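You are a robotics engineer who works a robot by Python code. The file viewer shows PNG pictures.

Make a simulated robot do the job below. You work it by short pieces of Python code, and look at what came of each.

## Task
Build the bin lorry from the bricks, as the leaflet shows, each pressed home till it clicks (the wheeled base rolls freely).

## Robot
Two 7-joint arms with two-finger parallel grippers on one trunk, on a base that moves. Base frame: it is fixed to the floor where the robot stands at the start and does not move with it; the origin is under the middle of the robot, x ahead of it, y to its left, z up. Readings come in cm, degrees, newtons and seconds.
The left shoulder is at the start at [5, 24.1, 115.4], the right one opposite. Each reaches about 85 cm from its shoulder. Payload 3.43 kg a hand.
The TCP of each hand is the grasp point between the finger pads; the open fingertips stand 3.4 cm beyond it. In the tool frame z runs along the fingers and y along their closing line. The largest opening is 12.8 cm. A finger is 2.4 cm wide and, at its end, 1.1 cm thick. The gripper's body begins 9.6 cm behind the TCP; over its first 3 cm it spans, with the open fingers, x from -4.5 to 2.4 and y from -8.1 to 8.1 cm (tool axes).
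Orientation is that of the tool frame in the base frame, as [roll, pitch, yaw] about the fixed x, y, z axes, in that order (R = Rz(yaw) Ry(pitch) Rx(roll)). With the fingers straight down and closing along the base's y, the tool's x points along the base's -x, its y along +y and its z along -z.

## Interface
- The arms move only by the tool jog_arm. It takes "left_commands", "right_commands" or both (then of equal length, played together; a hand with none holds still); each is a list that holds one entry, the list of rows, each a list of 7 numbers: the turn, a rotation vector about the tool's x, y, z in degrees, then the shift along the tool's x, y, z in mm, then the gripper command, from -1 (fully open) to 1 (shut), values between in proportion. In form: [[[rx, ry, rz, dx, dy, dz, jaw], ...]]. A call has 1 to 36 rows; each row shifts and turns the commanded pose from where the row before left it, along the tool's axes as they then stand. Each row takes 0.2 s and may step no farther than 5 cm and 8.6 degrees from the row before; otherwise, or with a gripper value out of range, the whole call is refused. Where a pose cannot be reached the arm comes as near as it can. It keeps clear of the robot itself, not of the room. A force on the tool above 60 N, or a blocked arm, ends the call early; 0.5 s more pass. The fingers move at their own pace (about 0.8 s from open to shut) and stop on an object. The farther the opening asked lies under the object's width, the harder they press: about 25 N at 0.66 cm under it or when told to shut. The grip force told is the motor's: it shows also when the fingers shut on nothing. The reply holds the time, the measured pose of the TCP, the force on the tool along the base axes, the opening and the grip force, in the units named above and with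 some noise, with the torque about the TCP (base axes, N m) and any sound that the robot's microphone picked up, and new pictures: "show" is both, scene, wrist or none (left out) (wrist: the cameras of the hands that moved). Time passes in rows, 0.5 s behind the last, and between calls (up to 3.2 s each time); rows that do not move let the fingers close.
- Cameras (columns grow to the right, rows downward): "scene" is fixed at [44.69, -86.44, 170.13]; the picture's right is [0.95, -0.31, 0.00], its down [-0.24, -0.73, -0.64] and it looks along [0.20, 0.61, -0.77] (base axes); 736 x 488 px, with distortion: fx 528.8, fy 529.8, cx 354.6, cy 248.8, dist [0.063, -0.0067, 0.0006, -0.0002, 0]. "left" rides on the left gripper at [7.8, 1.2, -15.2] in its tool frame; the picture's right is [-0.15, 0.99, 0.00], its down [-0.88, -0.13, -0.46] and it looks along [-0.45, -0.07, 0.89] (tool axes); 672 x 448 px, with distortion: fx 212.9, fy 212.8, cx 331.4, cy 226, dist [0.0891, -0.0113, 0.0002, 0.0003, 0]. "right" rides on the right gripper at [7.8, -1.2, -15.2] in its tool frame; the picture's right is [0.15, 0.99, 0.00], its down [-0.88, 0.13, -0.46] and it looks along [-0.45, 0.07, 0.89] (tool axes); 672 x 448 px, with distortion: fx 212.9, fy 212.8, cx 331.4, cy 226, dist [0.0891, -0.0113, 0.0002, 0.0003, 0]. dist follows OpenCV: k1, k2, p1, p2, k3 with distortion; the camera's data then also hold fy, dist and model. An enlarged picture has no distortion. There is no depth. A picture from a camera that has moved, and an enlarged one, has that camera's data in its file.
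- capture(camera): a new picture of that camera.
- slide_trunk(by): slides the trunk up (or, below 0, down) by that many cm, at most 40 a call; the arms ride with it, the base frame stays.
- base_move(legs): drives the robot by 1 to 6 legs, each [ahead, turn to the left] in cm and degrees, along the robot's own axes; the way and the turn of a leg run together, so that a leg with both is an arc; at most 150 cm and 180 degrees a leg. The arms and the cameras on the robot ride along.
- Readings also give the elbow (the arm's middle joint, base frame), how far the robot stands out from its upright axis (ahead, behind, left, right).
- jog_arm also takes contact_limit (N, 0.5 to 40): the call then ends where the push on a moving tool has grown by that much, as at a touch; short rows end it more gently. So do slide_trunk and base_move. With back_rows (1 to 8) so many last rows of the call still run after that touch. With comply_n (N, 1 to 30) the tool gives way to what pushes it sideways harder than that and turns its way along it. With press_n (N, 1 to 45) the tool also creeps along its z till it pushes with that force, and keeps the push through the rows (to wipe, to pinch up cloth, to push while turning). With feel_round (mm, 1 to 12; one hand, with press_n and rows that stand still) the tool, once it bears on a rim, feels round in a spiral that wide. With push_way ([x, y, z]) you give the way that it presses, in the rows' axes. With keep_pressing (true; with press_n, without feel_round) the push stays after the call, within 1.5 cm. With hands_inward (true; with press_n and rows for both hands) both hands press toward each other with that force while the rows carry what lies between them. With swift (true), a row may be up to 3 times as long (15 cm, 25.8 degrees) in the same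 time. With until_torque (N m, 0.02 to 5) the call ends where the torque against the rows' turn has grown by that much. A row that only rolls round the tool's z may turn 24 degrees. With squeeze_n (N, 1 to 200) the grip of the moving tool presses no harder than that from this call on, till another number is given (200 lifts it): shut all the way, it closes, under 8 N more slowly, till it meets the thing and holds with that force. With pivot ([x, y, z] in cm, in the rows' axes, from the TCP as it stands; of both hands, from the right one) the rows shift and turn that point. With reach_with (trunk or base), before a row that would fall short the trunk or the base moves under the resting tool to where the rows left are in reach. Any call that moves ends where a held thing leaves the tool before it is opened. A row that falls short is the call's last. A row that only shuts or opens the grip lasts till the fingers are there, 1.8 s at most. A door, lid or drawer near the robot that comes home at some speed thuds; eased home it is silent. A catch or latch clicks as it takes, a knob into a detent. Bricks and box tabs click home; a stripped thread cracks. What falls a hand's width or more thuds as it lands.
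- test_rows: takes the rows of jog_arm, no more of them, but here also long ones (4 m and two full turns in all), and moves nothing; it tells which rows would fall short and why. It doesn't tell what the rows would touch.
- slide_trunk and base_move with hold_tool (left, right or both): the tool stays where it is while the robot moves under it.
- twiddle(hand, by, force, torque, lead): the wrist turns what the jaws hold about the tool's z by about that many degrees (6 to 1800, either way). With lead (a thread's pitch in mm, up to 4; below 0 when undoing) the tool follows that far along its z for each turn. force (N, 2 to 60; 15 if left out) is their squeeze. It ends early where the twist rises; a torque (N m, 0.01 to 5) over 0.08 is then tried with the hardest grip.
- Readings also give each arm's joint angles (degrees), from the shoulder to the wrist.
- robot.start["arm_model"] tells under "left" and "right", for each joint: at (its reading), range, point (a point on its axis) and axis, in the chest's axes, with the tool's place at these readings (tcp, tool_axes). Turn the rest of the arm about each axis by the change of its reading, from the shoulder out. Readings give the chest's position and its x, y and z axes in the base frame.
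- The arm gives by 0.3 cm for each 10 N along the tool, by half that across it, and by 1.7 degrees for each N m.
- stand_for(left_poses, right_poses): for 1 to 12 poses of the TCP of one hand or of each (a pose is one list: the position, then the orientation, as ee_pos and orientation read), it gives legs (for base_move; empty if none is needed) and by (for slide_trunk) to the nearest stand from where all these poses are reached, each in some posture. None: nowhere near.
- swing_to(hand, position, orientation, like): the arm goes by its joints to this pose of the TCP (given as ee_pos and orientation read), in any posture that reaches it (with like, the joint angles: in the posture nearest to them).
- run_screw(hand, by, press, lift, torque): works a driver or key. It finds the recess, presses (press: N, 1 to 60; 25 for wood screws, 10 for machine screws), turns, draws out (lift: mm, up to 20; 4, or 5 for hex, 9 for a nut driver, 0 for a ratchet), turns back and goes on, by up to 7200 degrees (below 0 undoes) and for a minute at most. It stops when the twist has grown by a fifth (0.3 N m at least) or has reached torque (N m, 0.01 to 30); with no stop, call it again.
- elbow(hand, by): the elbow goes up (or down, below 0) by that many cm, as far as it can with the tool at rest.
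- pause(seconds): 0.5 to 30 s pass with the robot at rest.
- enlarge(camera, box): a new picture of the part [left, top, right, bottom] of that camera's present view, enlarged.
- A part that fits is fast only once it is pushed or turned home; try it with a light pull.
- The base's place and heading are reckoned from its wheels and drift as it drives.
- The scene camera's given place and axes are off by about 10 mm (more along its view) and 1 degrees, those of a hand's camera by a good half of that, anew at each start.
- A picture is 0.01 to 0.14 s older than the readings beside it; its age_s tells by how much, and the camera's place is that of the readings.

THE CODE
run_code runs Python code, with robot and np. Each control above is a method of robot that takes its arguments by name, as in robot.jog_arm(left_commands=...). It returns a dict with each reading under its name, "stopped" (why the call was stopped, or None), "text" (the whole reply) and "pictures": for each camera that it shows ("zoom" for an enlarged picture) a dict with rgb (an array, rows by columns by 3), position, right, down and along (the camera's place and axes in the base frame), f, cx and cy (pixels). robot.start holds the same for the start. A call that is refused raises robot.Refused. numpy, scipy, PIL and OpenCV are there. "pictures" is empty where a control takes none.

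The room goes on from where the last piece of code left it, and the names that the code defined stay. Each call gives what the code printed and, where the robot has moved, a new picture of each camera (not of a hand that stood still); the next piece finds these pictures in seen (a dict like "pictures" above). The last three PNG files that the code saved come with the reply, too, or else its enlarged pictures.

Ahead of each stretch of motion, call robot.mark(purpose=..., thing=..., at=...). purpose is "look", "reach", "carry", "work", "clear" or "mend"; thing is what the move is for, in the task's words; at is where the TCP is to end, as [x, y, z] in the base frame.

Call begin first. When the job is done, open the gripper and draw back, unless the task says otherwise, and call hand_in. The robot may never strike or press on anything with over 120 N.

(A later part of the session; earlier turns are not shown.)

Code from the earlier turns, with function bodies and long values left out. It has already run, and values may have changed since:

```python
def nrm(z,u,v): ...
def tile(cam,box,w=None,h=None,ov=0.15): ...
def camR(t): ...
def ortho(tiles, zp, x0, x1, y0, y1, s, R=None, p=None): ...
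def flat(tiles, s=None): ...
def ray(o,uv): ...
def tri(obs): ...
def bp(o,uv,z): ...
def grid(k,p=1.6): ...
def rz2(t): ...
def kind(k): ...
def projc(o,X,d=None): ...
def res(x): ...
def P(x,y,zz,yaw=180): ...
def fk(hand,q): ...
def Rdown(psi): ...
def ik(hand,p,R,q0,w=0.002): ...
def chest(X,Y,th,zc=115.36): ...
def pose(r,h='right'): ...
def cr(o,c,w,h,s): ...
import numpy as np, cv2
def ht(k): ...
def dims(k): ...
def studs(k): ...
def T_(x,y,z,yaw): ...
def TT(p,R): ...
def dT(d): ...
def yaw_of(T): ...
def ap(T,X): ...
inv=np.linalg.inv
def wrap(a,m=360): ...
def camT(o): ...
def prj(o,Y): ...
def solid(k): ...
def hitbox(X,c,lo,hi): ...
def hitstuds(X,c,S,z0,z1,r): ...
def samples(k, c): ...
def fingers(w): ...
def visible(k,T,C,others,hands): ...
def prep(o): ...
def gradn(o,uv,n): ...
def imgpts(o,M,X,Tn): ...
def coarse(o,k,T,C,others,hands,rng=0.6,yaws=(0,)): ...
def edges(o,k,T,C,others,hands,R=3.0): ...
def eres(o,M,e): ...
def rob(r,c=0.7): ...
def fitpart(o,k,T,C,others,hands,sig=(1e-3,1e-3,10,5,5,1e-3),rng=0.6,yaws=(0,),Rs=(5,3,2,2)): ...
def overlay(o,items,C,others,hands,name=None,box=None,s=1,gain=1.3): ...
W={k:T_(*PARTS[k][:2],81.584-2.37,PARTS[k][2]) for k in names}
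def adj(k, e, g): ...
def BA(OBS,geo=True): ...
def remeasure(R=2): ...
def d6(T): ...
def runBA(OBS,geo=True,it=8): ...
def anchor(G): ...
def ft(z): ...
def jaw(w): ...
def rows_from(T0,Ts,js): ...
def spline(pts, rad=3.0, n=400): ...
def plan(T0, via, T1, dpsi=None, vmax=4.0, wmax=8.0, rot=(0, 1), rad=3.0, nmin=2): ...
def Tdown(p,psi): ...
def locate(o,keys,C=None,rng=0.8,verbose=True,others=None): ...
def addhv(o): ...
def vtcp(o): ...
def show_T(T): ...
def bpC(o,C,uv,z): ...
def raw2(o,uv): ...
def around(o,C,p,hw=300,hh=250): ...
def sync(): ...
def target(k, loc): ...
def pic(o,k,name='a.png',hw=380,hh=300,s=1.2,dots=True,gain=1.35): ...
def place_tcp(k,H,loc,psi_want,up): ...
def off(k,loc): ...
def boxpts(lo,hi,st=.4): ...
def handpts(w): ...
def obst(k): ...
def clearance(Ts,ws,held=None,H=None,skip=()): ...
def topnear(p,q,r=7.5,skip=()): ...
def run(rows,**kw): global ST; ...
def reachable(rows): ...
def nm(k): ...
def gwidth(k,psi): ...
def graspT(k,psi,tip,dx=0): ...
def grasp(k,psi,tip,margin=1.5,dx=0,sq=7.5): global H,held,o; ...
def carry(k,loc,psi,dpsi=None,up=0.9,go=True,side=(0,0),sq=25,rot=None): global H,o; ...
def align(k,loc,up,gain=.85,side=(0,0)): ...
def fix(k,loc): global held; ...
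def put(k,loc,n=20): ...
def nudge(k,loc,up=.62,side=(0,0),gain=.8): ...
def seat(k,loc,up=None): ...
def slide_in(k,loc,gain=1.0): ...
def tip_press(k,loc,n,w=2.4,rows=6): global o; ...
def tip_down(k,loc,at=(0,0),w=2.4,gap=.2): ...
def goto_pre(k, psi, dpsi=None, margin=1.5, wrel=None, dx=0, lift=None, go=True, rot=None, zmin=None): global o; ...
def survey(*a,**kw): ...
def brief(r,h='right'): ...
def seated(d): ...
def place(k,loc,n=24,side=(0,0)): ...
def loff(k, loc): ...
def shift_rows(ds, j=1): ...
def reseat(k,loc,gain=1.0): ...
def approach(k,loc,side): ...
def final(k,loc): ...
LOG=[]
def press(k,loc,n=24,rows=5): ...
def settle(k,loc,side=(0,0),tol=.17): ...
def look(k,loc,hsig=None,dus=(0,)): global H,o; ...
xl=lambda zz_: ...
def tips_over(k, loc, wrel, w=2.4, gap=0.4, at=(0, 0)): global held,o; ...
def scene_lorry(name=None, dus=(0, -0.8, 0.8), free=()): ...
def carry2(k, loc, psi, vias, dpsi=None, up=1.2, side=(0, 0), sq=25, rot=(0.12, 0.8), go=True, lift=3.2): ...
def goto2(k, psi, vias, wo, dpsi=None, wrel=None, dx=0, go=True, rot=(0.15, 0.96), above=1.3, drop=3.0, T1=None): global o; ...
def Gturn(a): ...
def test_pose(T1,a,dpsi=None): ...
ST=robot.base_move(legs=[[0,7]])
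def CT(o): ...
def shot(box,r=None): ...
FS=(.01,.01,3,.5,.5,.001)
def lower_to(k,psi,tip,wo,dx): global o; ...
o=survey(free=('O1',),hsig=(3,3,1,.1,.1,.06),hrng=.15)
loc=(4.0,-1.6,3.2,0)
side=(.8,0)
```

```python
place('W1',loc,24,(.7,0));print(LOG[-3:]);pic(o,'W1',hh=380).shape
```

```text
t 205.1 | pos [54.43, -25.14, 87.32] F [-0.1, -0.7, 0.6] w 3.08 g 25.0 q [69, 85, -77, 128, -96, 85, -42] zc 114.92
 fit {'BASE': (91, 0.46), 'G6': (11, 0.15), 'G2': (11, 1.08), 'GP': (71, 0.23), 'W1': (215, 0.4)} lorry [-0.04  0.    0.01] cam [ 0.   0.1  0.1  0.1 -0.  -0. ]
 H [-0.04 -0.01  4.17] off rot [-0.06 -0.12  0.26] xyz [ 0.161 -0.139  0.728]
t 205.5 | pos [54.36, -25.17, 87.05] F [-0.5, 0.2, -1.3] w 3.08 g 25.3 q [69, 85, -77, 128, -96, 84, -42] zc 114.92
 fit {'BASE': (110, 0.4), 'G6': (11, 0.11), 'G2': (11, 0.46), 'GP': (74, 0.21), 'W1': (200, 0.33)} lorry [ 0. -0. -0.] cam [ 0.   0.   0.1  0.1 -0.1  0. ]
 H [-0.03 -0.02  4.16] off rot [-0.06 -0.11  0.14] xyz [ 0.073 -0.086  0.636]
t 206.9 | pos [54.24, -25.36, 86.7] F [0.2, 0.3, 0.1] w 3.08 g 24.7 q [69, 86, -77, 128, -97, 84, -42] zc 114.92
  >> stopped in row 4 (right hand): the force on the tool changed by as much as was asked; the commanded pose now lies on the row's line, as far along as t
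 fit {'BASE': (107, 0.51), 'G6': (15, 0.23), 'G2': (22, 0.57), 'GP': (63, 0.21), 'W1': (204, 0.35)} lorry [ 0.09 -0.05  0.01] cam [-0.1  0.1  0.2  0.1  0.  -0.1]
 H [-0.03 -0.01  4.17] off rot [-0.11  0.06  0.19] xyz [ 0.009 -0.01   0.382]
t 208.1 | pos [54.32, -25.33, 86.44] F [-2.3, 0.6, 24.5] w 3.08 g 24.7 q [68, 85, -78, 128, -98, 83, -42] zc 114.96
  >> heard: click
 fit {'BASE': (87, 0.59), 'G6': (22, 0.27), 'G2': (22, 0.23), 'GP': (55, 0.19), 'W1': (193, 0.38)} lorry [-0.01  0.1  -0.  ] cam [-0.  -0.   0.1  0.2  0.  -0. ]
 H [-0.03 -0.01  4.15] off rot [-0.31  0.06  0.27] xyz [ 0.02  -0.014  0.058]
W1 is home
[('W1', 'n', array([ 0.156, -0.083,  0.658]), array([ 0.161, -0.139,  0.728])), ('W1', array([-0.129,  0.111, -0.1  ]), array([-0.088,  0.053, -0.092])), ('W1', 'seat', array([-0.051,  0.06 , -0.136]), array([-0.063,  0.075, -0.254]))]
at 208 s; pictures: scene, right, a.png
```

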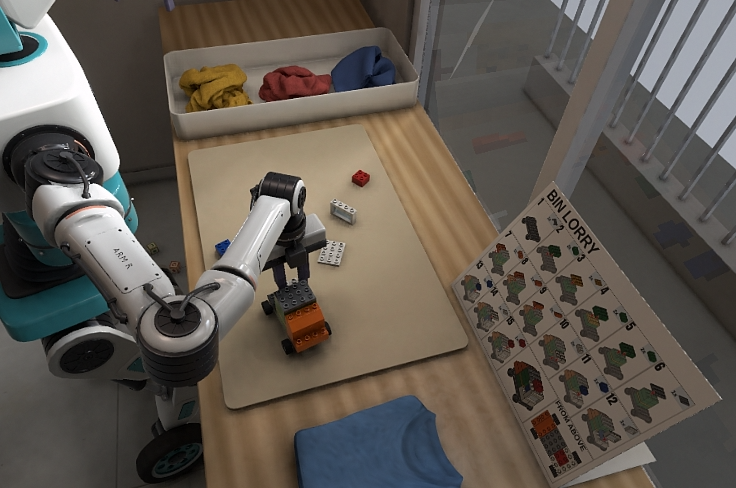

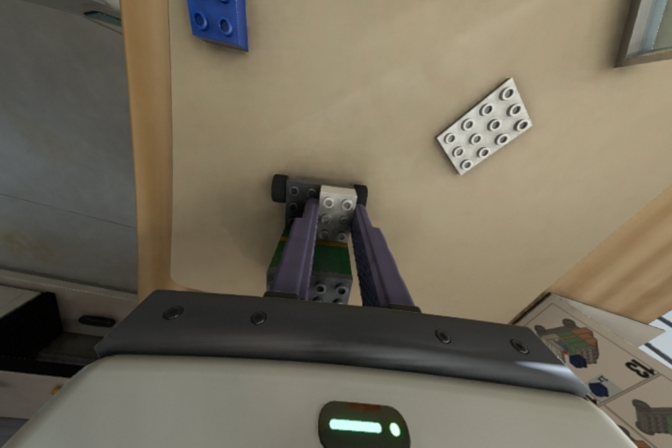

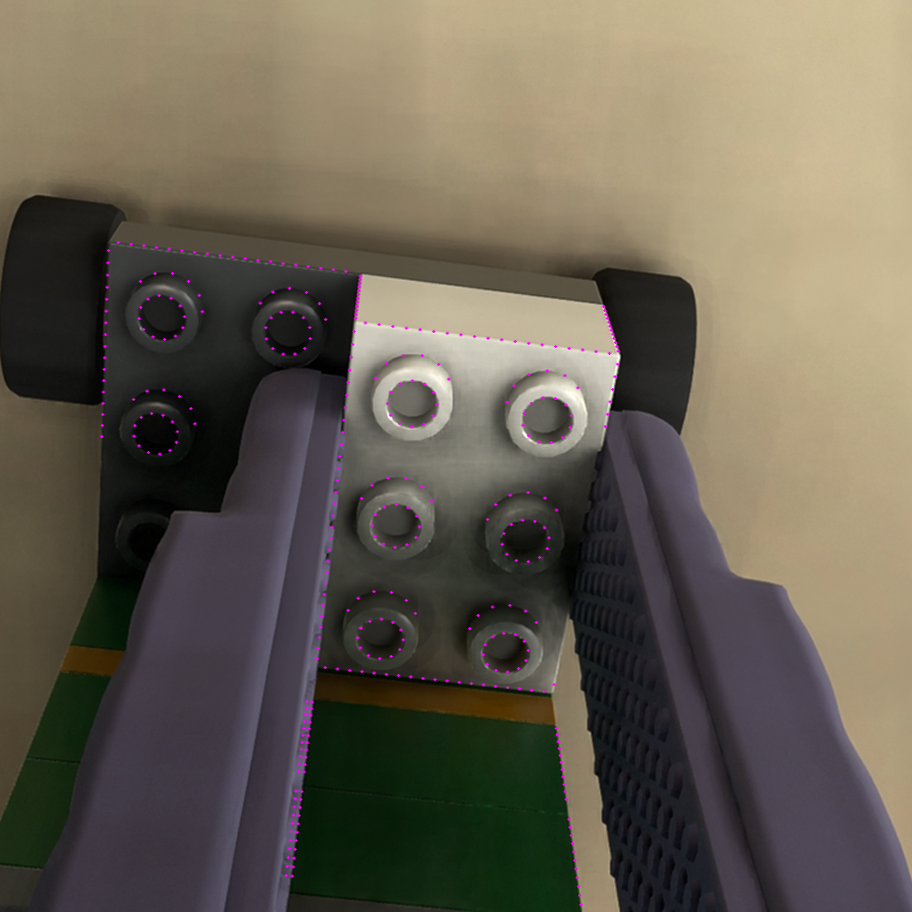

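```python
goto2('W2',61.4,[(4.4,-1.6,8.3),(14,-3,7.5)],3.7,wrel=4.4,dx=.8,rot=(.2,.96),above=1.0,drop=2.5)
s_=scene_lorry()
Hh=lower_to('W2',61.4,2.16,3.7,.8);pic(o,'W2').shape
```

```text
clear [(0.85, 'W1'), (2.54, 'W1'), (3.68, 'W1'), (6.12, 'W1'), (6.62, 'W2'), (4.54, 'W2'), (3.74, 'W2'), (2.14, 'W2'), (1.16, 'W2')]
t 211.0 | pos [57.94, -3.8, 85.92] F [-0.9, 0.2, 0.3] w 3.64 g 0.2 q [72, 41, -78, 111, -103, 95, 22] zc 114.96
 fit {'W2': (245, 0.5)} lorry [0. 0. 0.] cam [ 0.   0.   0.1  0.  -0.1 -0. ]
part ([57.58, -4.33, 79.12], [-0.0, 0.0, 61.41])
 fit {'BASE': (54, 0.19), 'G3': (10, 0.17), 'G1': (15, 0.28), 'GP': (344, 0.19), 'O2': (94, 0.22), 'O1': (132, 0.24), 'O4': (32, 0.3), 'SL': (174, 0.35), 'W1': (69, 0.15)} lorry [ 0.08 -0.06 -0.04] cam [-0. -0.  0.  0. -0.  0.]
t 211.8 | pos [57.9, -3.61, 84.6] F [-0.5, 0.1, 0.1] w 3.64 g 0.0 q [70, 41, -79, 110, -104, 93, 21] zc 114.96
 fit {'W2': (247, 0.49)} lorry [-0.  0.  0.] cam [ 0.  -0.   0.1 -0.   0.  -0.1]
part in tool ([-0.69, 0.02, 5.47], [179.99, 0.09, -0.04]) tips over top face 0.153 part z 0.006
at 212 s; pictures: scene, right, a.png
```

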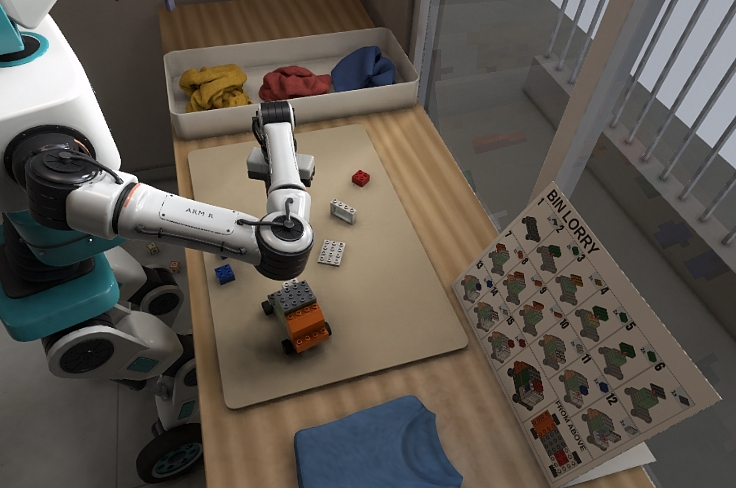

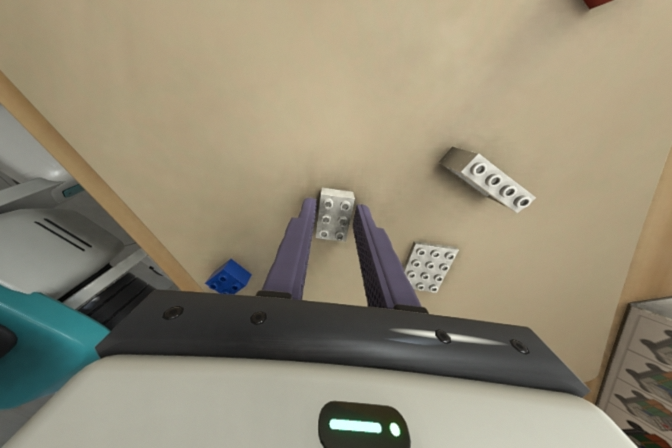

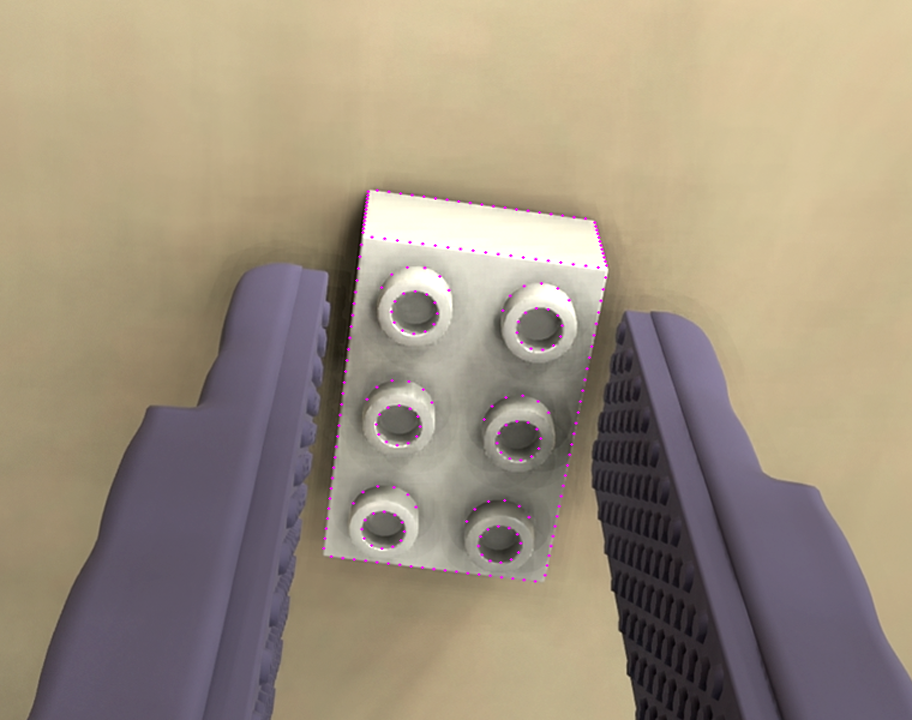

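```python
run([[0,0,0,.7,0,-.6,jaw(3.7)],[0,0,0,0,0,0,jaw(3.7)],[0,0,0,0,0,0,1]],squeeze_n=7.5)
o=survey(box=(130,15,640,300),free=('W2',),hsig=(.01,.01,3,.5,.5,.01))
H=inv(vtcp(o))@W['W2'];g_=H[2,3]-3.4-1.92;print('part in tool',show_T(H),'g',round(g_,3));held='W2'
assert abs(ST['right_gripper_width']-2.52)<.08 and .12<g_<.3
loc=(4.0,1.6,3.2,0);side=(.8,.5)
carry2('W2',loc,101.5,[(15,0,7),(6.2,2.1,7.2)],side=side,rot=(.1,.8),sq=12,lift=4);pic(o,'W2',hh=380).shape
```

```text
t 213.5 | pos [58.01, -3.77, 84.68] F [-0.4, -0.5, -0.3] w 2.53 g 7.5 q [70, 41, -79, 111, -104, 93, 21] zc 114.96
 fit {'W2': (169, 0.55)} lorry [-0.  0.  0.] cam [ 0.1 -0.   0.1 -0.1 -0.1  0. ]
part in tool ([-0.81, 0.0, 5.58], [179.88, -0.44, -0.69]) g 0.26
clear [(7.66, 'WN'), (8.55, 'WP'), (7.99, 'B1'), (7.28, 'B1'), (5.69, 'W1'), (2.93, 'W1'), (1.45, 'W1'), (0.56, 'W1'), (0.5, 'W1')]
t 215.7 | pos [50.64, -24.45, 89.32] F [-0.4, 0.0, 0.8] w 2.5 g 12.5 q [67, 88, -72, 137, -94, 87, -37] zc 114.96
 fit {'GP': (65, 0.23), 'W1': (64, 0.2), 'W2': (179, 0.37)} lorry [-0.18 -0.01  0.02] cam [ 0.   0.   0.1  0.1  0.  -0.1]
 H [-0.8  -0.01  5.56] off rot [0.14 0.58 0.21] xyz [0.782 0.365 1.39 ]
at 216 s; pictures: scene, right, a.png
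```

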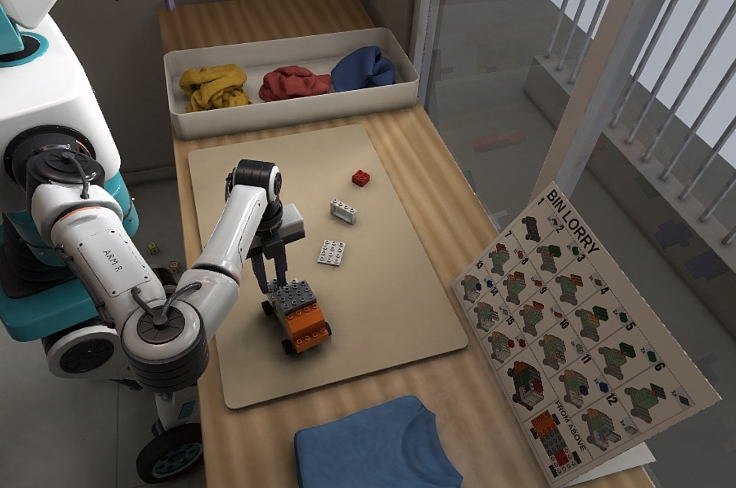

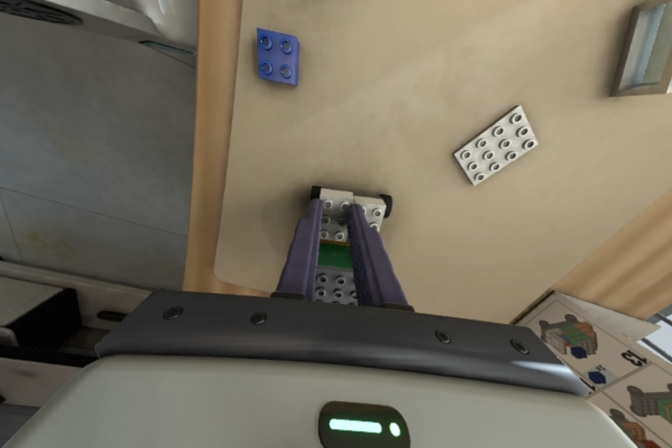

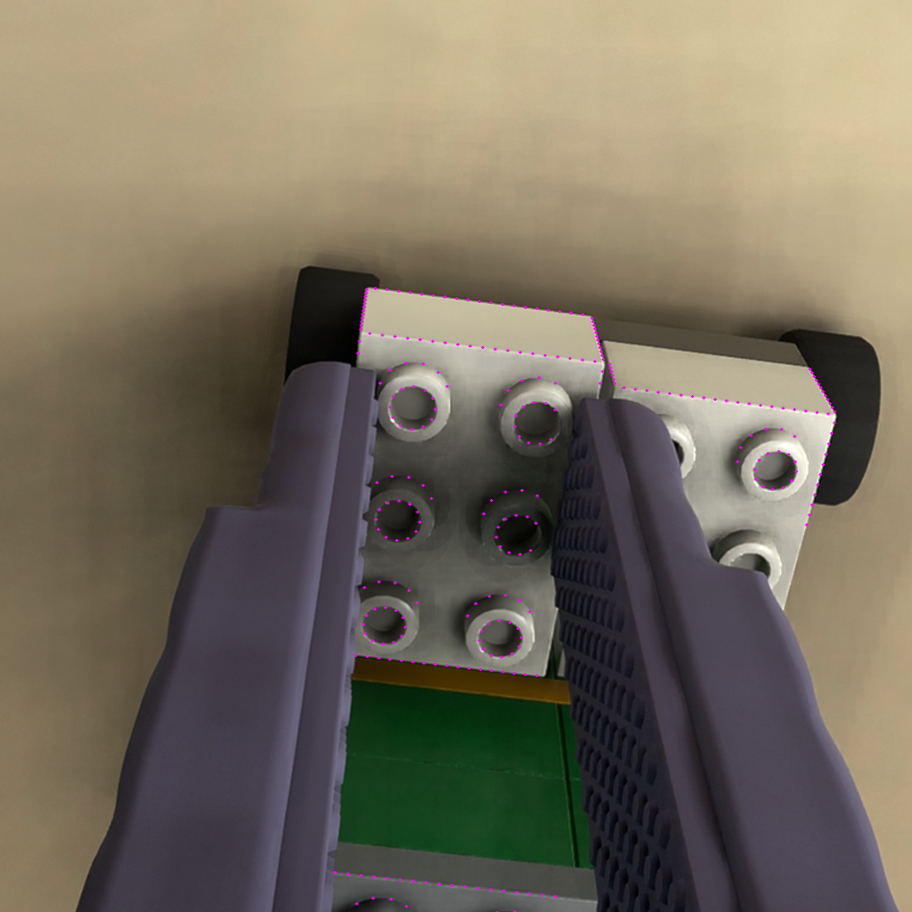

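```python
HS=(.2,.2,1,.1,.1,.03)
ok=settle('W2',loc,(.7,.3));print(ok,LOG[-3:],show_T(inv(W['BASE'])@vtcp(o)))
if ok:
    robot.mark(purpose='work',thing='white brick',at=vtcp(o)[:3,3].round(1).tolist())
    tl_=inv(W['BASE'])@vtcp(o)
    run([[0,0,0,0,0,0,jaw(3.1)]]+shift_rows([[0,0,.75],[4.3-tl_[0,3],1.6-tl_[1,3],0]],jaw(3.1))+[[0,0,0,0,0,0,jaw(.9)]]);held=None
    o=survey(free=('W2',),hsig=(2,2,1,.1,.1,.06),hrng=.15);d=off('W2',loc);print(show_T(inv(W['BASE'])@vtcp(o)))
pic(o,'W2',hh=380).shape
```

```text
t 216.5 | pos [51.14, -24.94, 88.45] F [0.5, -0.1, -0.6] w 2.5 g 12.1 q [66, 89, -72, 135, -95, 85, -39] zc 114.96
 fit {'G3': (11, 0.19), 'G1': (11, 0.35), 'GP': (59, 0.35), 'W1': (59, 0.23), 'W2': (176, 0.33)} lorry [ 0.12 -0.01 -0.02] cam [-0.  -0.   0.1  0.1  0.1 -0. ]
 H [-0.8  -0.    5.56] off rot [-0.05  0.27 -0.  ] xyz [ 0.207 -0.011  0.595]
t 217.1 | pos [51.07, -25.06, 88.41] F [-1.3, -0.4, 0.2] w 2.5 g 12.1 q [66, 90, -72, 135, -95, 85, -39] zc 114.96
 fit {'BASE': (19, 0.21), 'GP': (67, 0.26), 'W1': (67, 0.22), 'W2': (175, 0.24)} lorry [-0.04 -0.06  0.  ] cam [ 0.1  0.   0.1  0.2 -0.  -0.1]
 H [-0.8  -0.01  5.56] off rot [0.03 0.19 0.07] xyz [ 0.082 -0.022  0.583]
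t 218.3 | pos [51.04, -25.19, 88.2] F [-0.3, -0.2, 0.2] w 2.5 g 12.1 q [65, 90, -73, 135, -95, 85, -40] zc 114.95
  >> stopped in row 4 (right hand): the force on the tool changed by as much as was asked; the commanded pose now lies on the row's line, as far along as t
 fit {'BASE': (19, 0.14), 'GP': (57, 0.25), 'W1': (69, 0.19), 'W2': (180, 0.27)} lorry [-0.23 -0.1  -0.02] cam [ 0.1 -0.   0.1  0.1  0.  -0.1]
 H [-0.8  -0.01  5.56] off rot [-0.    0.21  0.25] xyz [0.01  0.012 0.379]
True [('W2', 'n', array([0.141, 0.078, 0.664]), array([ 0.207, -0.011,  0.595])), ('W2', array([-0.166,  0.009, -0.045]), array([-0.125, -0.011, -0.012])), ('W2', 'seat', array([-0.057,  0.015, -0.083]), array([-0.073,  0.034, -0.204]))] ([4.76, 1.59, 9.15], [-179.91, -0.49, -0.37])
t 221.4 | pos [51.23, -25.65, 89.04] F [0.4, -0.2, -0.3] w 1.05 g 0.1 q [66, 91, -72, 135, -94, 86, -41] zc 114.96
 fit {'BASE': (19, 0.24), 'GP': (27, 0.21), 'W1': (102, 0.26), 'W2': (105, 0.17)} lorry [-0.02 -0.01 -0.  ] cam [0.  0.1 0.1 0.1 0.1 0. ]
off rot [0.07 0.2  0.14] xyz [0.016 0.017 0.411]
([4.34, 1.58, 10.0], [-179.95, -0.48, -0.32])
at 221 s; pictures: scene, right, a.png
```

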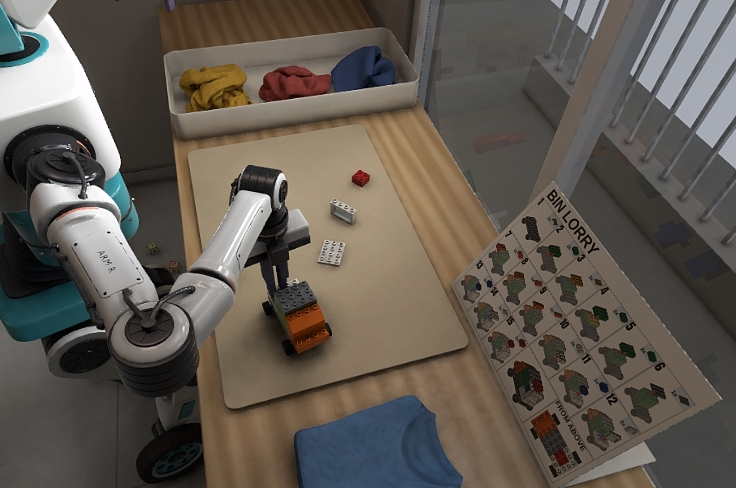

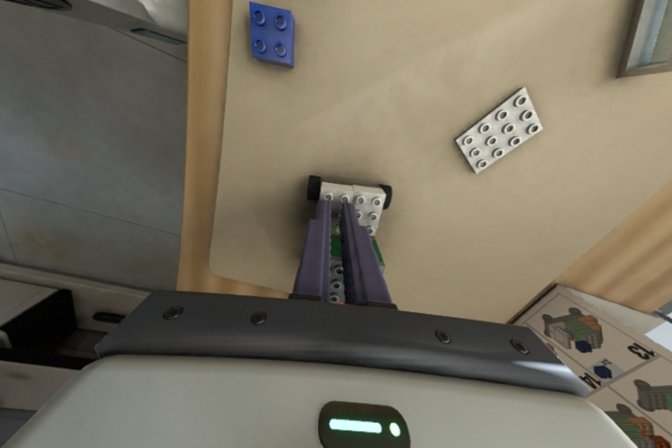

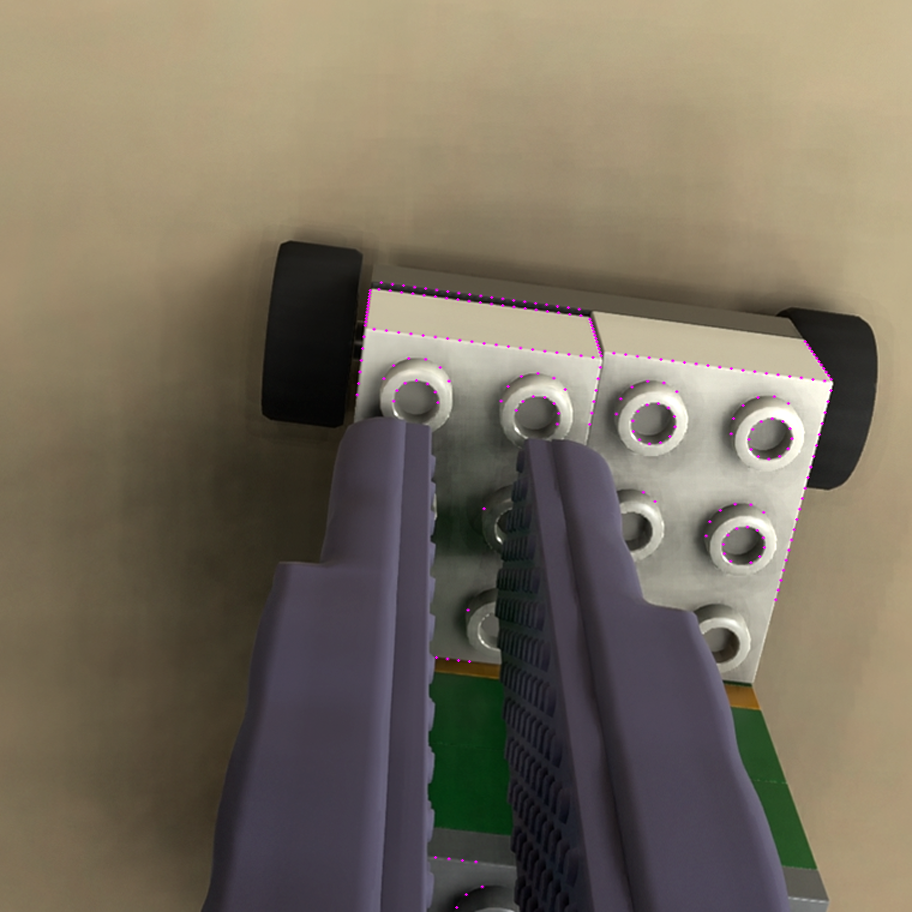

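```python
HS=(.15,.15,1,.1,.1,.03)
tip_press('W2',loc,25,w=.9,rows=7);pic(o,'W2',hh=380)
print(ST['trunk travel left (down, up)'],ST['chest position'])
# reach test with the trunk up by h: the goal counts h lower
def test_up(h,Ts_):
    T0=vtcp(o);return robot.test_rows(right_commands=[rows_from(T0,[T_(0,0,-h,0)@T for T in Ts_],[0]*len(Ts_))])['text'][:260]
for h in (6,7.5):
    T0=T_(0,0,h,0)@vtcp(o);T1=graspT('B2',100.3,1.92+.45+1.0);T2=graspT('B2',100.3,.8)
    Ts=plan(T0,[T1[:3,3]+[2.5,-1.5,1.8]],T1)+plan(T1,[],T2);print(h,test_up(h,Ts))
```

```text
t 223.0 | pos [51.24, -25.52, 88.17] F [-1.7, -0.9, 25.6] w 1.14 g 5.7 q [64, 90, -72, 134, -95, 84, -41] zc 115.06
  >> heard: click
 fit {'GP': (24, 0.19), 'W1': (92, 0.22), 'W2': (102, 0.16)} lorry [-0.1   0.11  0.02] cam [-0.   0.   0.1  0.1  0.   0. ]
off rot [0.07 0.4  0.1 ] xyz [0.019 0.021 0.121]
tcp on lorry ([4.35, 1.55, 9.06], [179.85, -0.41, -0.26]) tip over stud top 0.11
W2 is home
[-32.1, 8.0] [13.47, 1.07, 115.06]
6 every row is in reach
7.5 every row is in reach
at 223 s; pictures: scene, right, a.png
```

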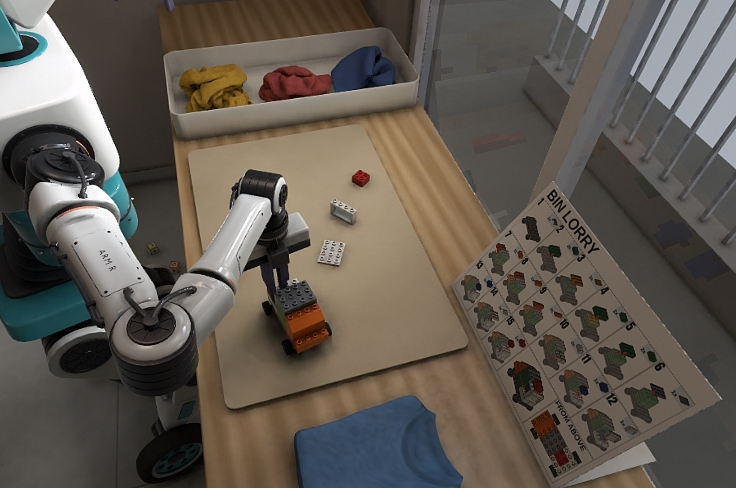

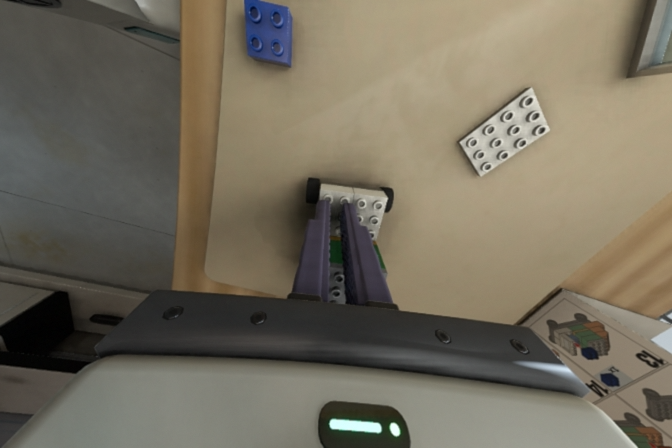

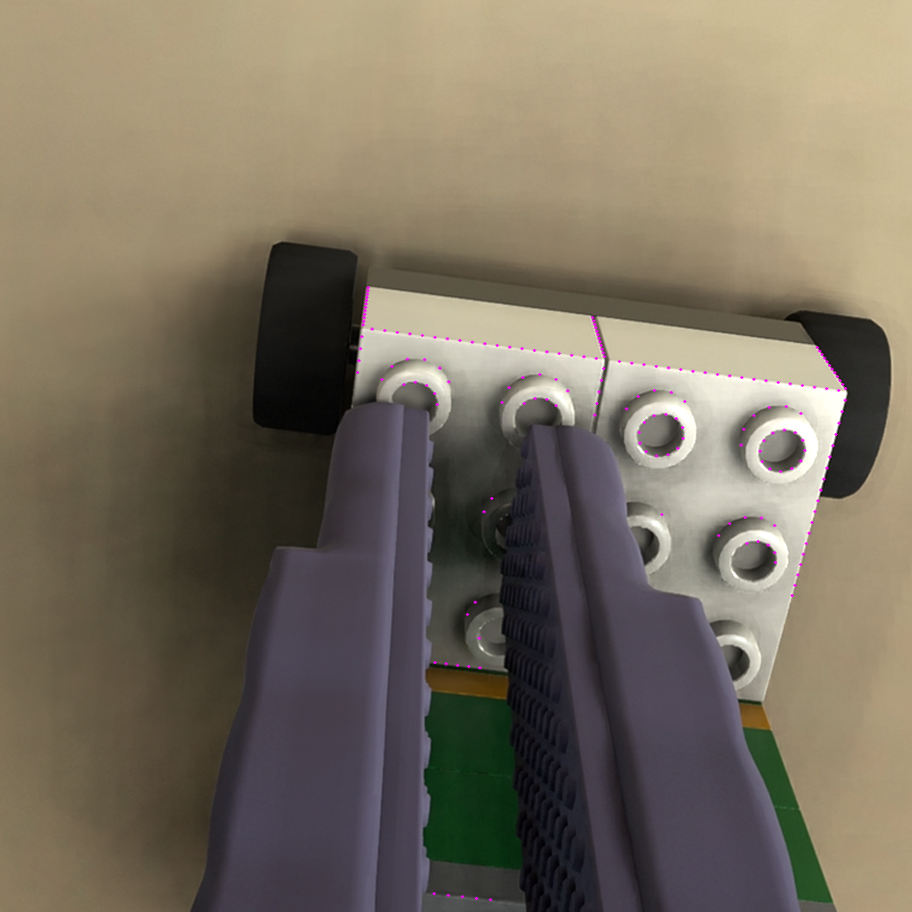

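```python
robot.mark(purpose='reach',thing='blue brick',at=graspT('B2',100.3,3.4)[:3,3].round(1).tolist())
ST=robot.slide_trunk(by=6.5);brief(ST)
o=survey();print(show_T(vtcp(o)))
T0=vtcp(o);T1=graspT('B2',100.3,1.92+.45+1.0,.25)
Ts=plan(T0,[T1[:3,3]+[2.5,-1.5,2.2]],T1);cl=clearance(Ts,[4.7]*len(Ts));print(cl)
rows=rows_from(T0,Ts,[jaw(4.7)]*len(Ts));assert reachable(rows) and min(cl)[0]>.5
run(rows);o=survey(free=('B2',),hsig=FS,hrng=.6);print(show_T(W['B2']),show_T(vtcp(o)));pic(o,'B2').shape
```

```text
t 224.4 | pos [51.26, -25.69, 93.59] F [0.6, 0.1, -0.1] w 0.91 g 0.1 q [63, 90, -73, 134, -97, 83, -40] zc 121.46
 fit {'GP': (29, 0.26), 'W1': (147, 0.25), 'W2': (160, 0.31)} lorry [ 0.17 -0.05 -0.02] cam [0.1 0.  0.2 0.  0.  0.1]
([51.31, -25.61, 93.65], [-179.91, -0.57, 100.04])
[(3.04, 'GP'), (3.64, 'W2'), (4.84, 'W2'), (3.29, 'B2'), (1.71, 'B2'), (1.47, 'B2')]
!! right hand would fall short: row 6 (row 6: joint 4 at its end (1 is at the shoulder); short by 1.2 cm and 0.0 degrees; the last pose is in reach with the trunk moved by -25.0 cm; with reach_with the robot looks for a place from which the rows are in reach)
Traceback (most recent call last):
  File "code74", line 7, in <module>
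    rows=rows_from(T0,Ts,[jaw(4.7)]*len(Ts));assert reachable(rows) and min(cl)[0]>.5
                                                    ^^^^^^^^^^^^^^^^^^^^^^^^^^^^^^^^^
AssertionError
at 224 s; pictures: scene, right, left, 3089_zoom.png, 3090_zoom.png, 3091_zoom.png
```

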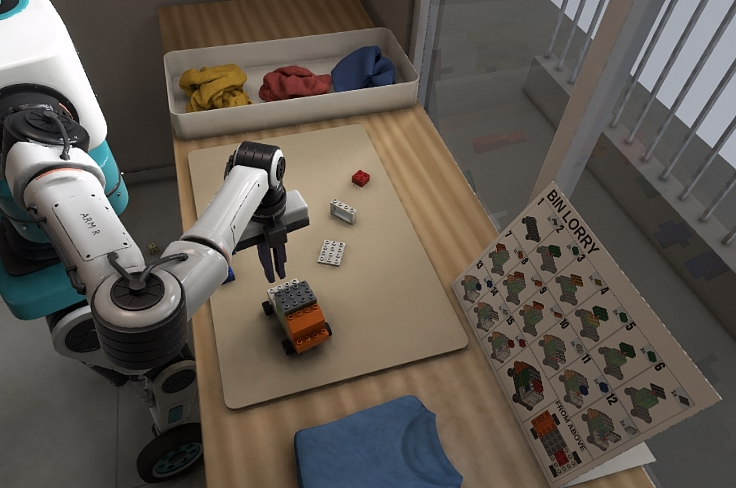

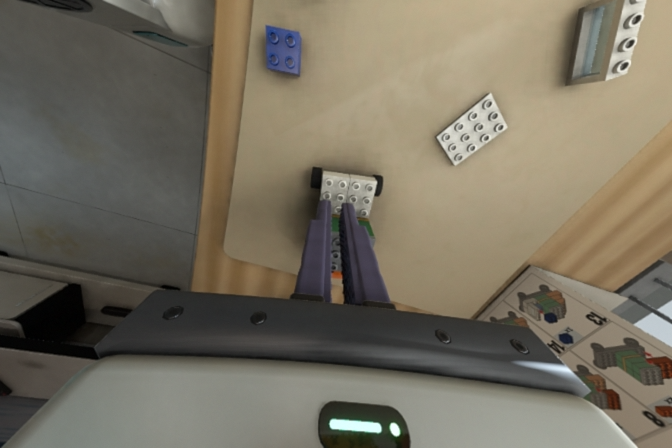

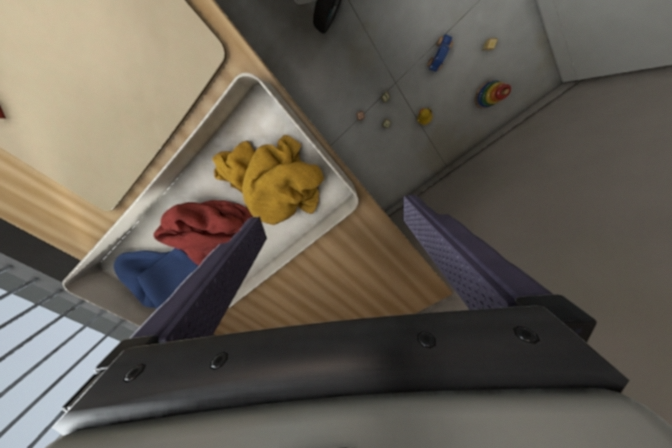

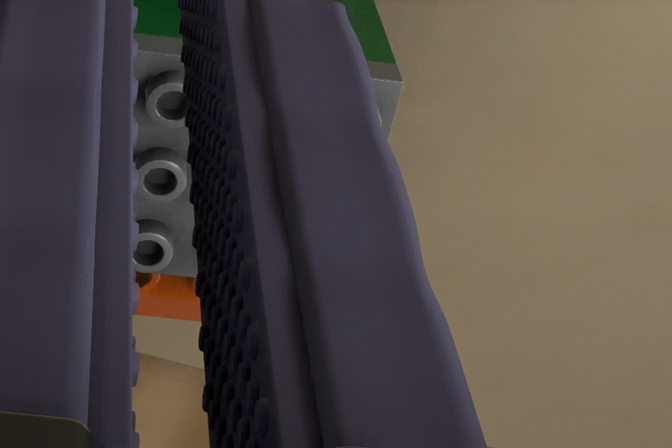

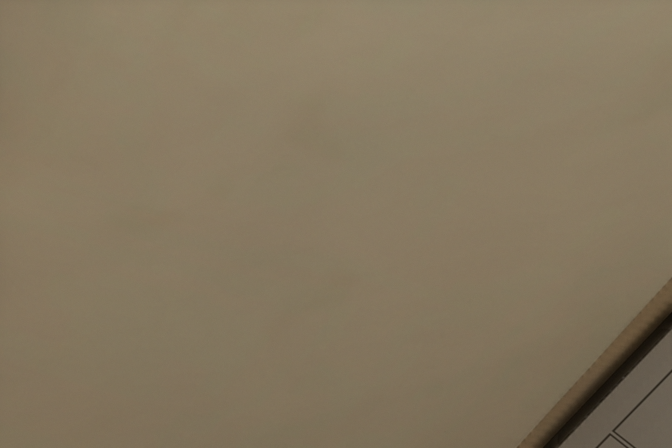

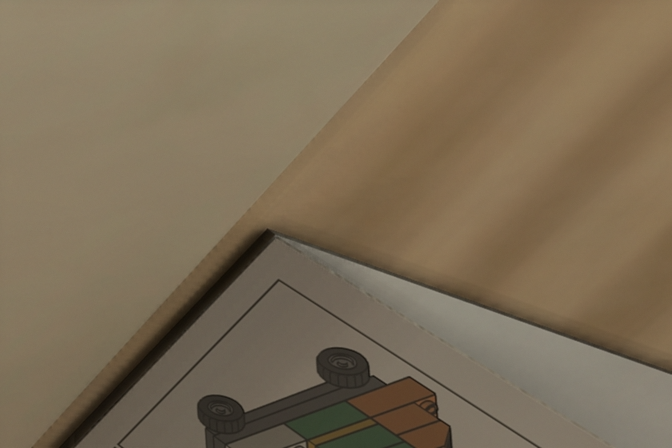

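```python
T0=vtcp(o);T1=graspT('B2',100.3,1.92+.45+.8,.25)@T_(0,2.3,0,0);T2=graspT('B2',100.3,.8,.25)
print(show_T(T1))
Ts=plan(T0,[T1[:3,3]+[2.0,-1.5,2.5]],T1);Ts2=plan(T1,[T2[:3,3]*.4+T1[:3,3]*.6-[0,0,.8]],T2,vmax=1.3);cl=clearance(Ts+Ts2,[9.4]*len(Ts+Ts2));print(cl)
assert reachable(rows_from(T0,Ts+Ts2,[0]*len(Ts+Ts2))) and min(cl)[0]>.5
run(rows_from(T0,Ts,[jaw(9.4)]*len(Ts)));o=survey(free=('B2',),hsig=FS,hrng=.6);print(show_T(W['B2']),show_T(vtcp(o)));pic(o,'B2').shape
```

```text
([44.37, -13.72, 85.69], [180.0, 0.0, 100.33])
[(3.03, 'GP'), (3.68, 'W1'), (4.91, 'W1'), (3.33, 'B2'), (1.67, 'B2'), (1.38, 'B2'), (1.32, 'B2'), (1.52, 'B2'), (2.18, 'B2'), (2.84, 'B2'), (3.1, 'B2')]
t 226.2 | pos [44.2, -13.78, 85.71] F [0.2, 0.3, 0.9] w 9.42 g 0.0 q [54, 63, -84, 141, -120, 86, -8] zc 121.6
 fit {'B2': (191, 0.38)} lorry [-0.  0.  0.] cam [0.1 0.1 0.1 0.1 0.1 0.1]
([42.13, -14.38, 79.12], [0.0, 0.0, 100.38]) ([44.21, -13.77, 85.78], [-179.83, 0.22, 100.34])
at 226 s; pictures: scene, right, a.png
```

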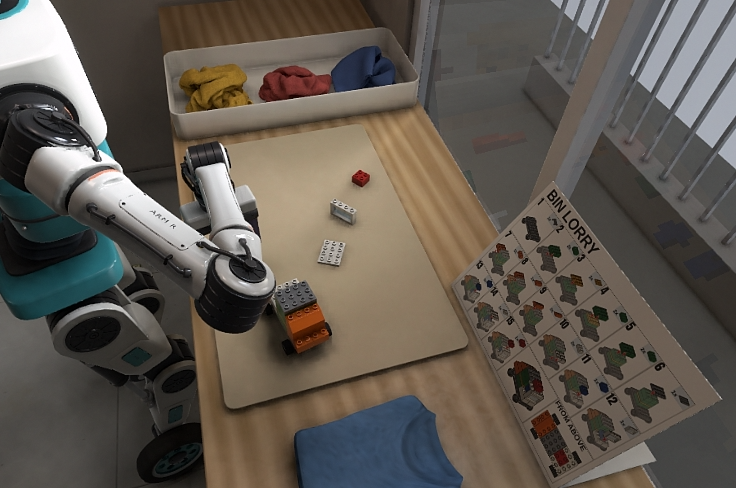

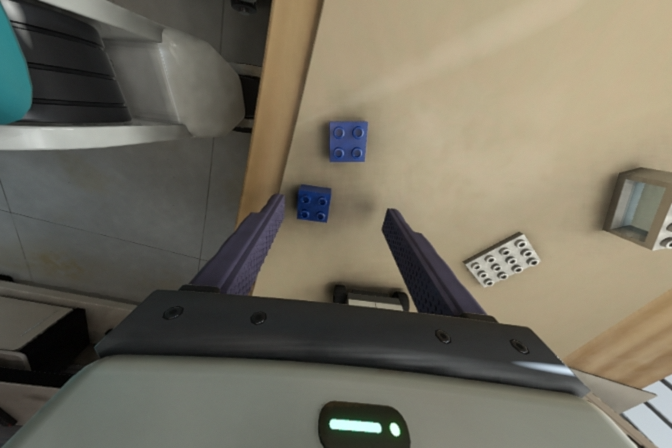

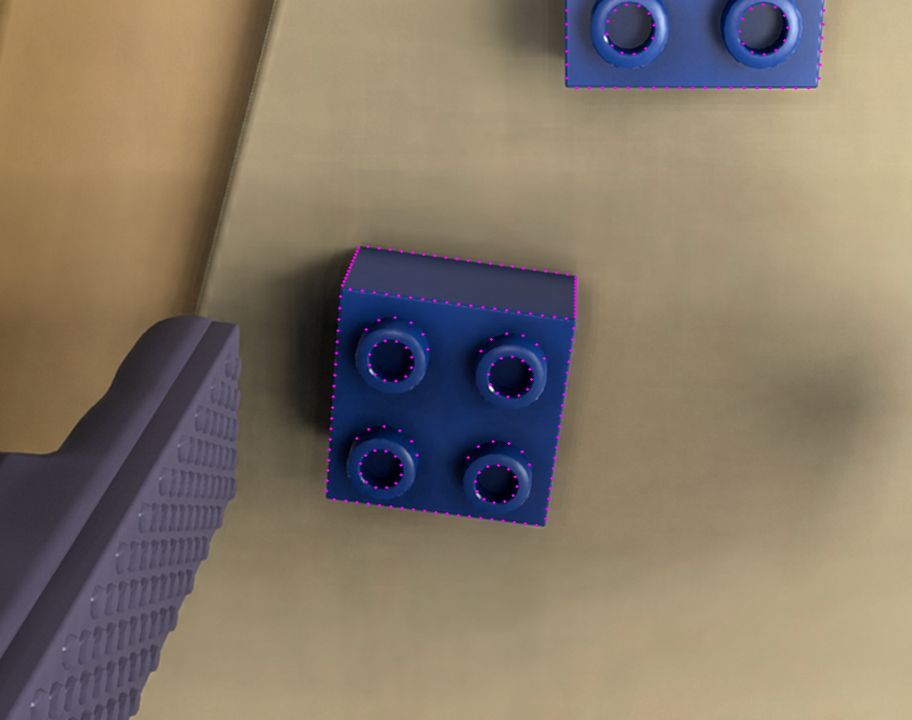

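```python
T0=vtcp(o);T2=graspT('B2',100.3,.8,.25);Ts=plan(T0,[T2[:3,3]*.4+T0[:3,3]*.6-[0,0,.8]],T2,vmax=1.3)
ws=[4.9+2*abs((inv(T2)@T)[1,3]) for T in Ts];ws=[max(w,ws[max(i-1,0)]) for i,w in enumerate(ws)];print(np.round(ws,1),clearance(Ts,ws))
rows=rows_from(T0,Ts,[jaw(w) for w in ws])+[[0,0,0,0,0,0,jaw(4.6)],[0,0,0,0,0,0,1]];assert reachable(rows)
robot.mark(purpose='reach',thing='blue brick',at=T2[:3,3].round(1).tolist());run(rows,squeeze_n=7.5)
o=survey(free=('B2',),hsig=FS);H=inv(vtcp(o))@W['B2'];held='B2';print(show_T(H));assert abs(ST['right_gripper_width']-3.14)<.15
s_=scene_lorry()
def carry2(k,loc,psi,vias,dpsi=None,up=1.2,side=(0,0),sq=25,rot=(.12,.8),go=True,lift=3.2):
    # vias: points of the part's underside in the lorry's axes
    T0=vtcp(o);T1=place_tcp(k,H,(loc[0]+side[0],loc[1]+side[1],loc[2],loc[3]),psi,up);dl=T1[:3,3]-(T1@H)[:3,3]
    via=[T0[:3,3]+(lift if np.ndim(lift) else [0,0,lift])]+[ap(W['BASE'],np.array(v,float))+dl for v in vias]
    Ts=plan(T0,via,T1,dpsi=dpsi,rot=rot,rad=3.5,vmax=3.8)
    cl=clearance(Ts,[ST['right_gripper_width']]*len(Ts),k,H);print('clear',cl)
    rows=rows_from(T0,Ts,[1]*len(Ts))
    if not reachable(rows) or not go: return rows
    assert min(cl)[0]>.3
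    robot.mark(purpose='carry',thing=nm(k),at=T1[:3,3].round(1).tolist());run(rows,squeeze_n=sq);look(k,loc)
loc=(3.2,0,5.12,0);side=(.8,0)
carry2('B2',loc,101.5,[(10.5,1.5,8.0),(4.6,0,8.0)],side=side,lift=np.array([3.4,-.5,3.0]));pic(o,'B2',hh=380).shape
```

```text
[8.8 8.8 7.9 6.7 5.4] [(1.26, 'B2'), (1.32, 'B2'), (1.47, 'B2'), (1.48, 'B2'), (1.1, 'B2')]
t 231.1 | pos [42.09, -14.25, 83.18] F [-0.3, 0.0, 0.3] w 3.11 g 6.9 q [49, 64, -87, 142, -128, 84, -5] zc 121.6
 fit {'B2': (134, 0.57)} lorry [-0.  0.  0.] cam [ 0.1  0.   0.1 -0.   0.   0. ]
([-0.26, -0.02, 4.15], [-179.87, -0.16, -0.31])
 fit {'G4': (10, 0.61), 'G3': (10, 0.05), 'G1': (16, 0.12), 'GP': (344, 0.21), 'O2': (95, 0.23), 'O1': (134, 0.21), 'O4': (32, 0.3), 'SL': (177, 0.31), 'W1': (52, 0.18), 'W2': (73, 0.16)} lorry [ 0.06  0.01 -0.01] cam [-0. -0. -0. -0. -0.  0.]
clear [(3.36, 'B1'), (5.11, 'B1'), (5.05, 'W2'), (3.3, 'W2'), (2.42, 'W1'), (1.26, 'G1'), (0.75, 'W1')]
t 233.0 | pos [52.86, -25.29, 89.56] F [-0.3, 0.1, -0.6] w 3.04 g 24.7 q [58, 86, -75, 129, -103, 78, -40] zc 121.6
 fit {'G1': (11, 1.46), 'GP': (122, 0.23), 'W1': (69, 0.23), 'W2': (87, 0.26), 'B2': (152, 0.59)} lorry [-0.06 -0.01  0.01] cam [ 0.1  0.1  0.   0.1  0.  -0.1]
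 H [-0.25 -0.02  4.12] off rot [-0.05  0.05  0.42] xyz [ 0.958 -0.15   1.242]
at 233 s; pictures: scene, right, a.png
```

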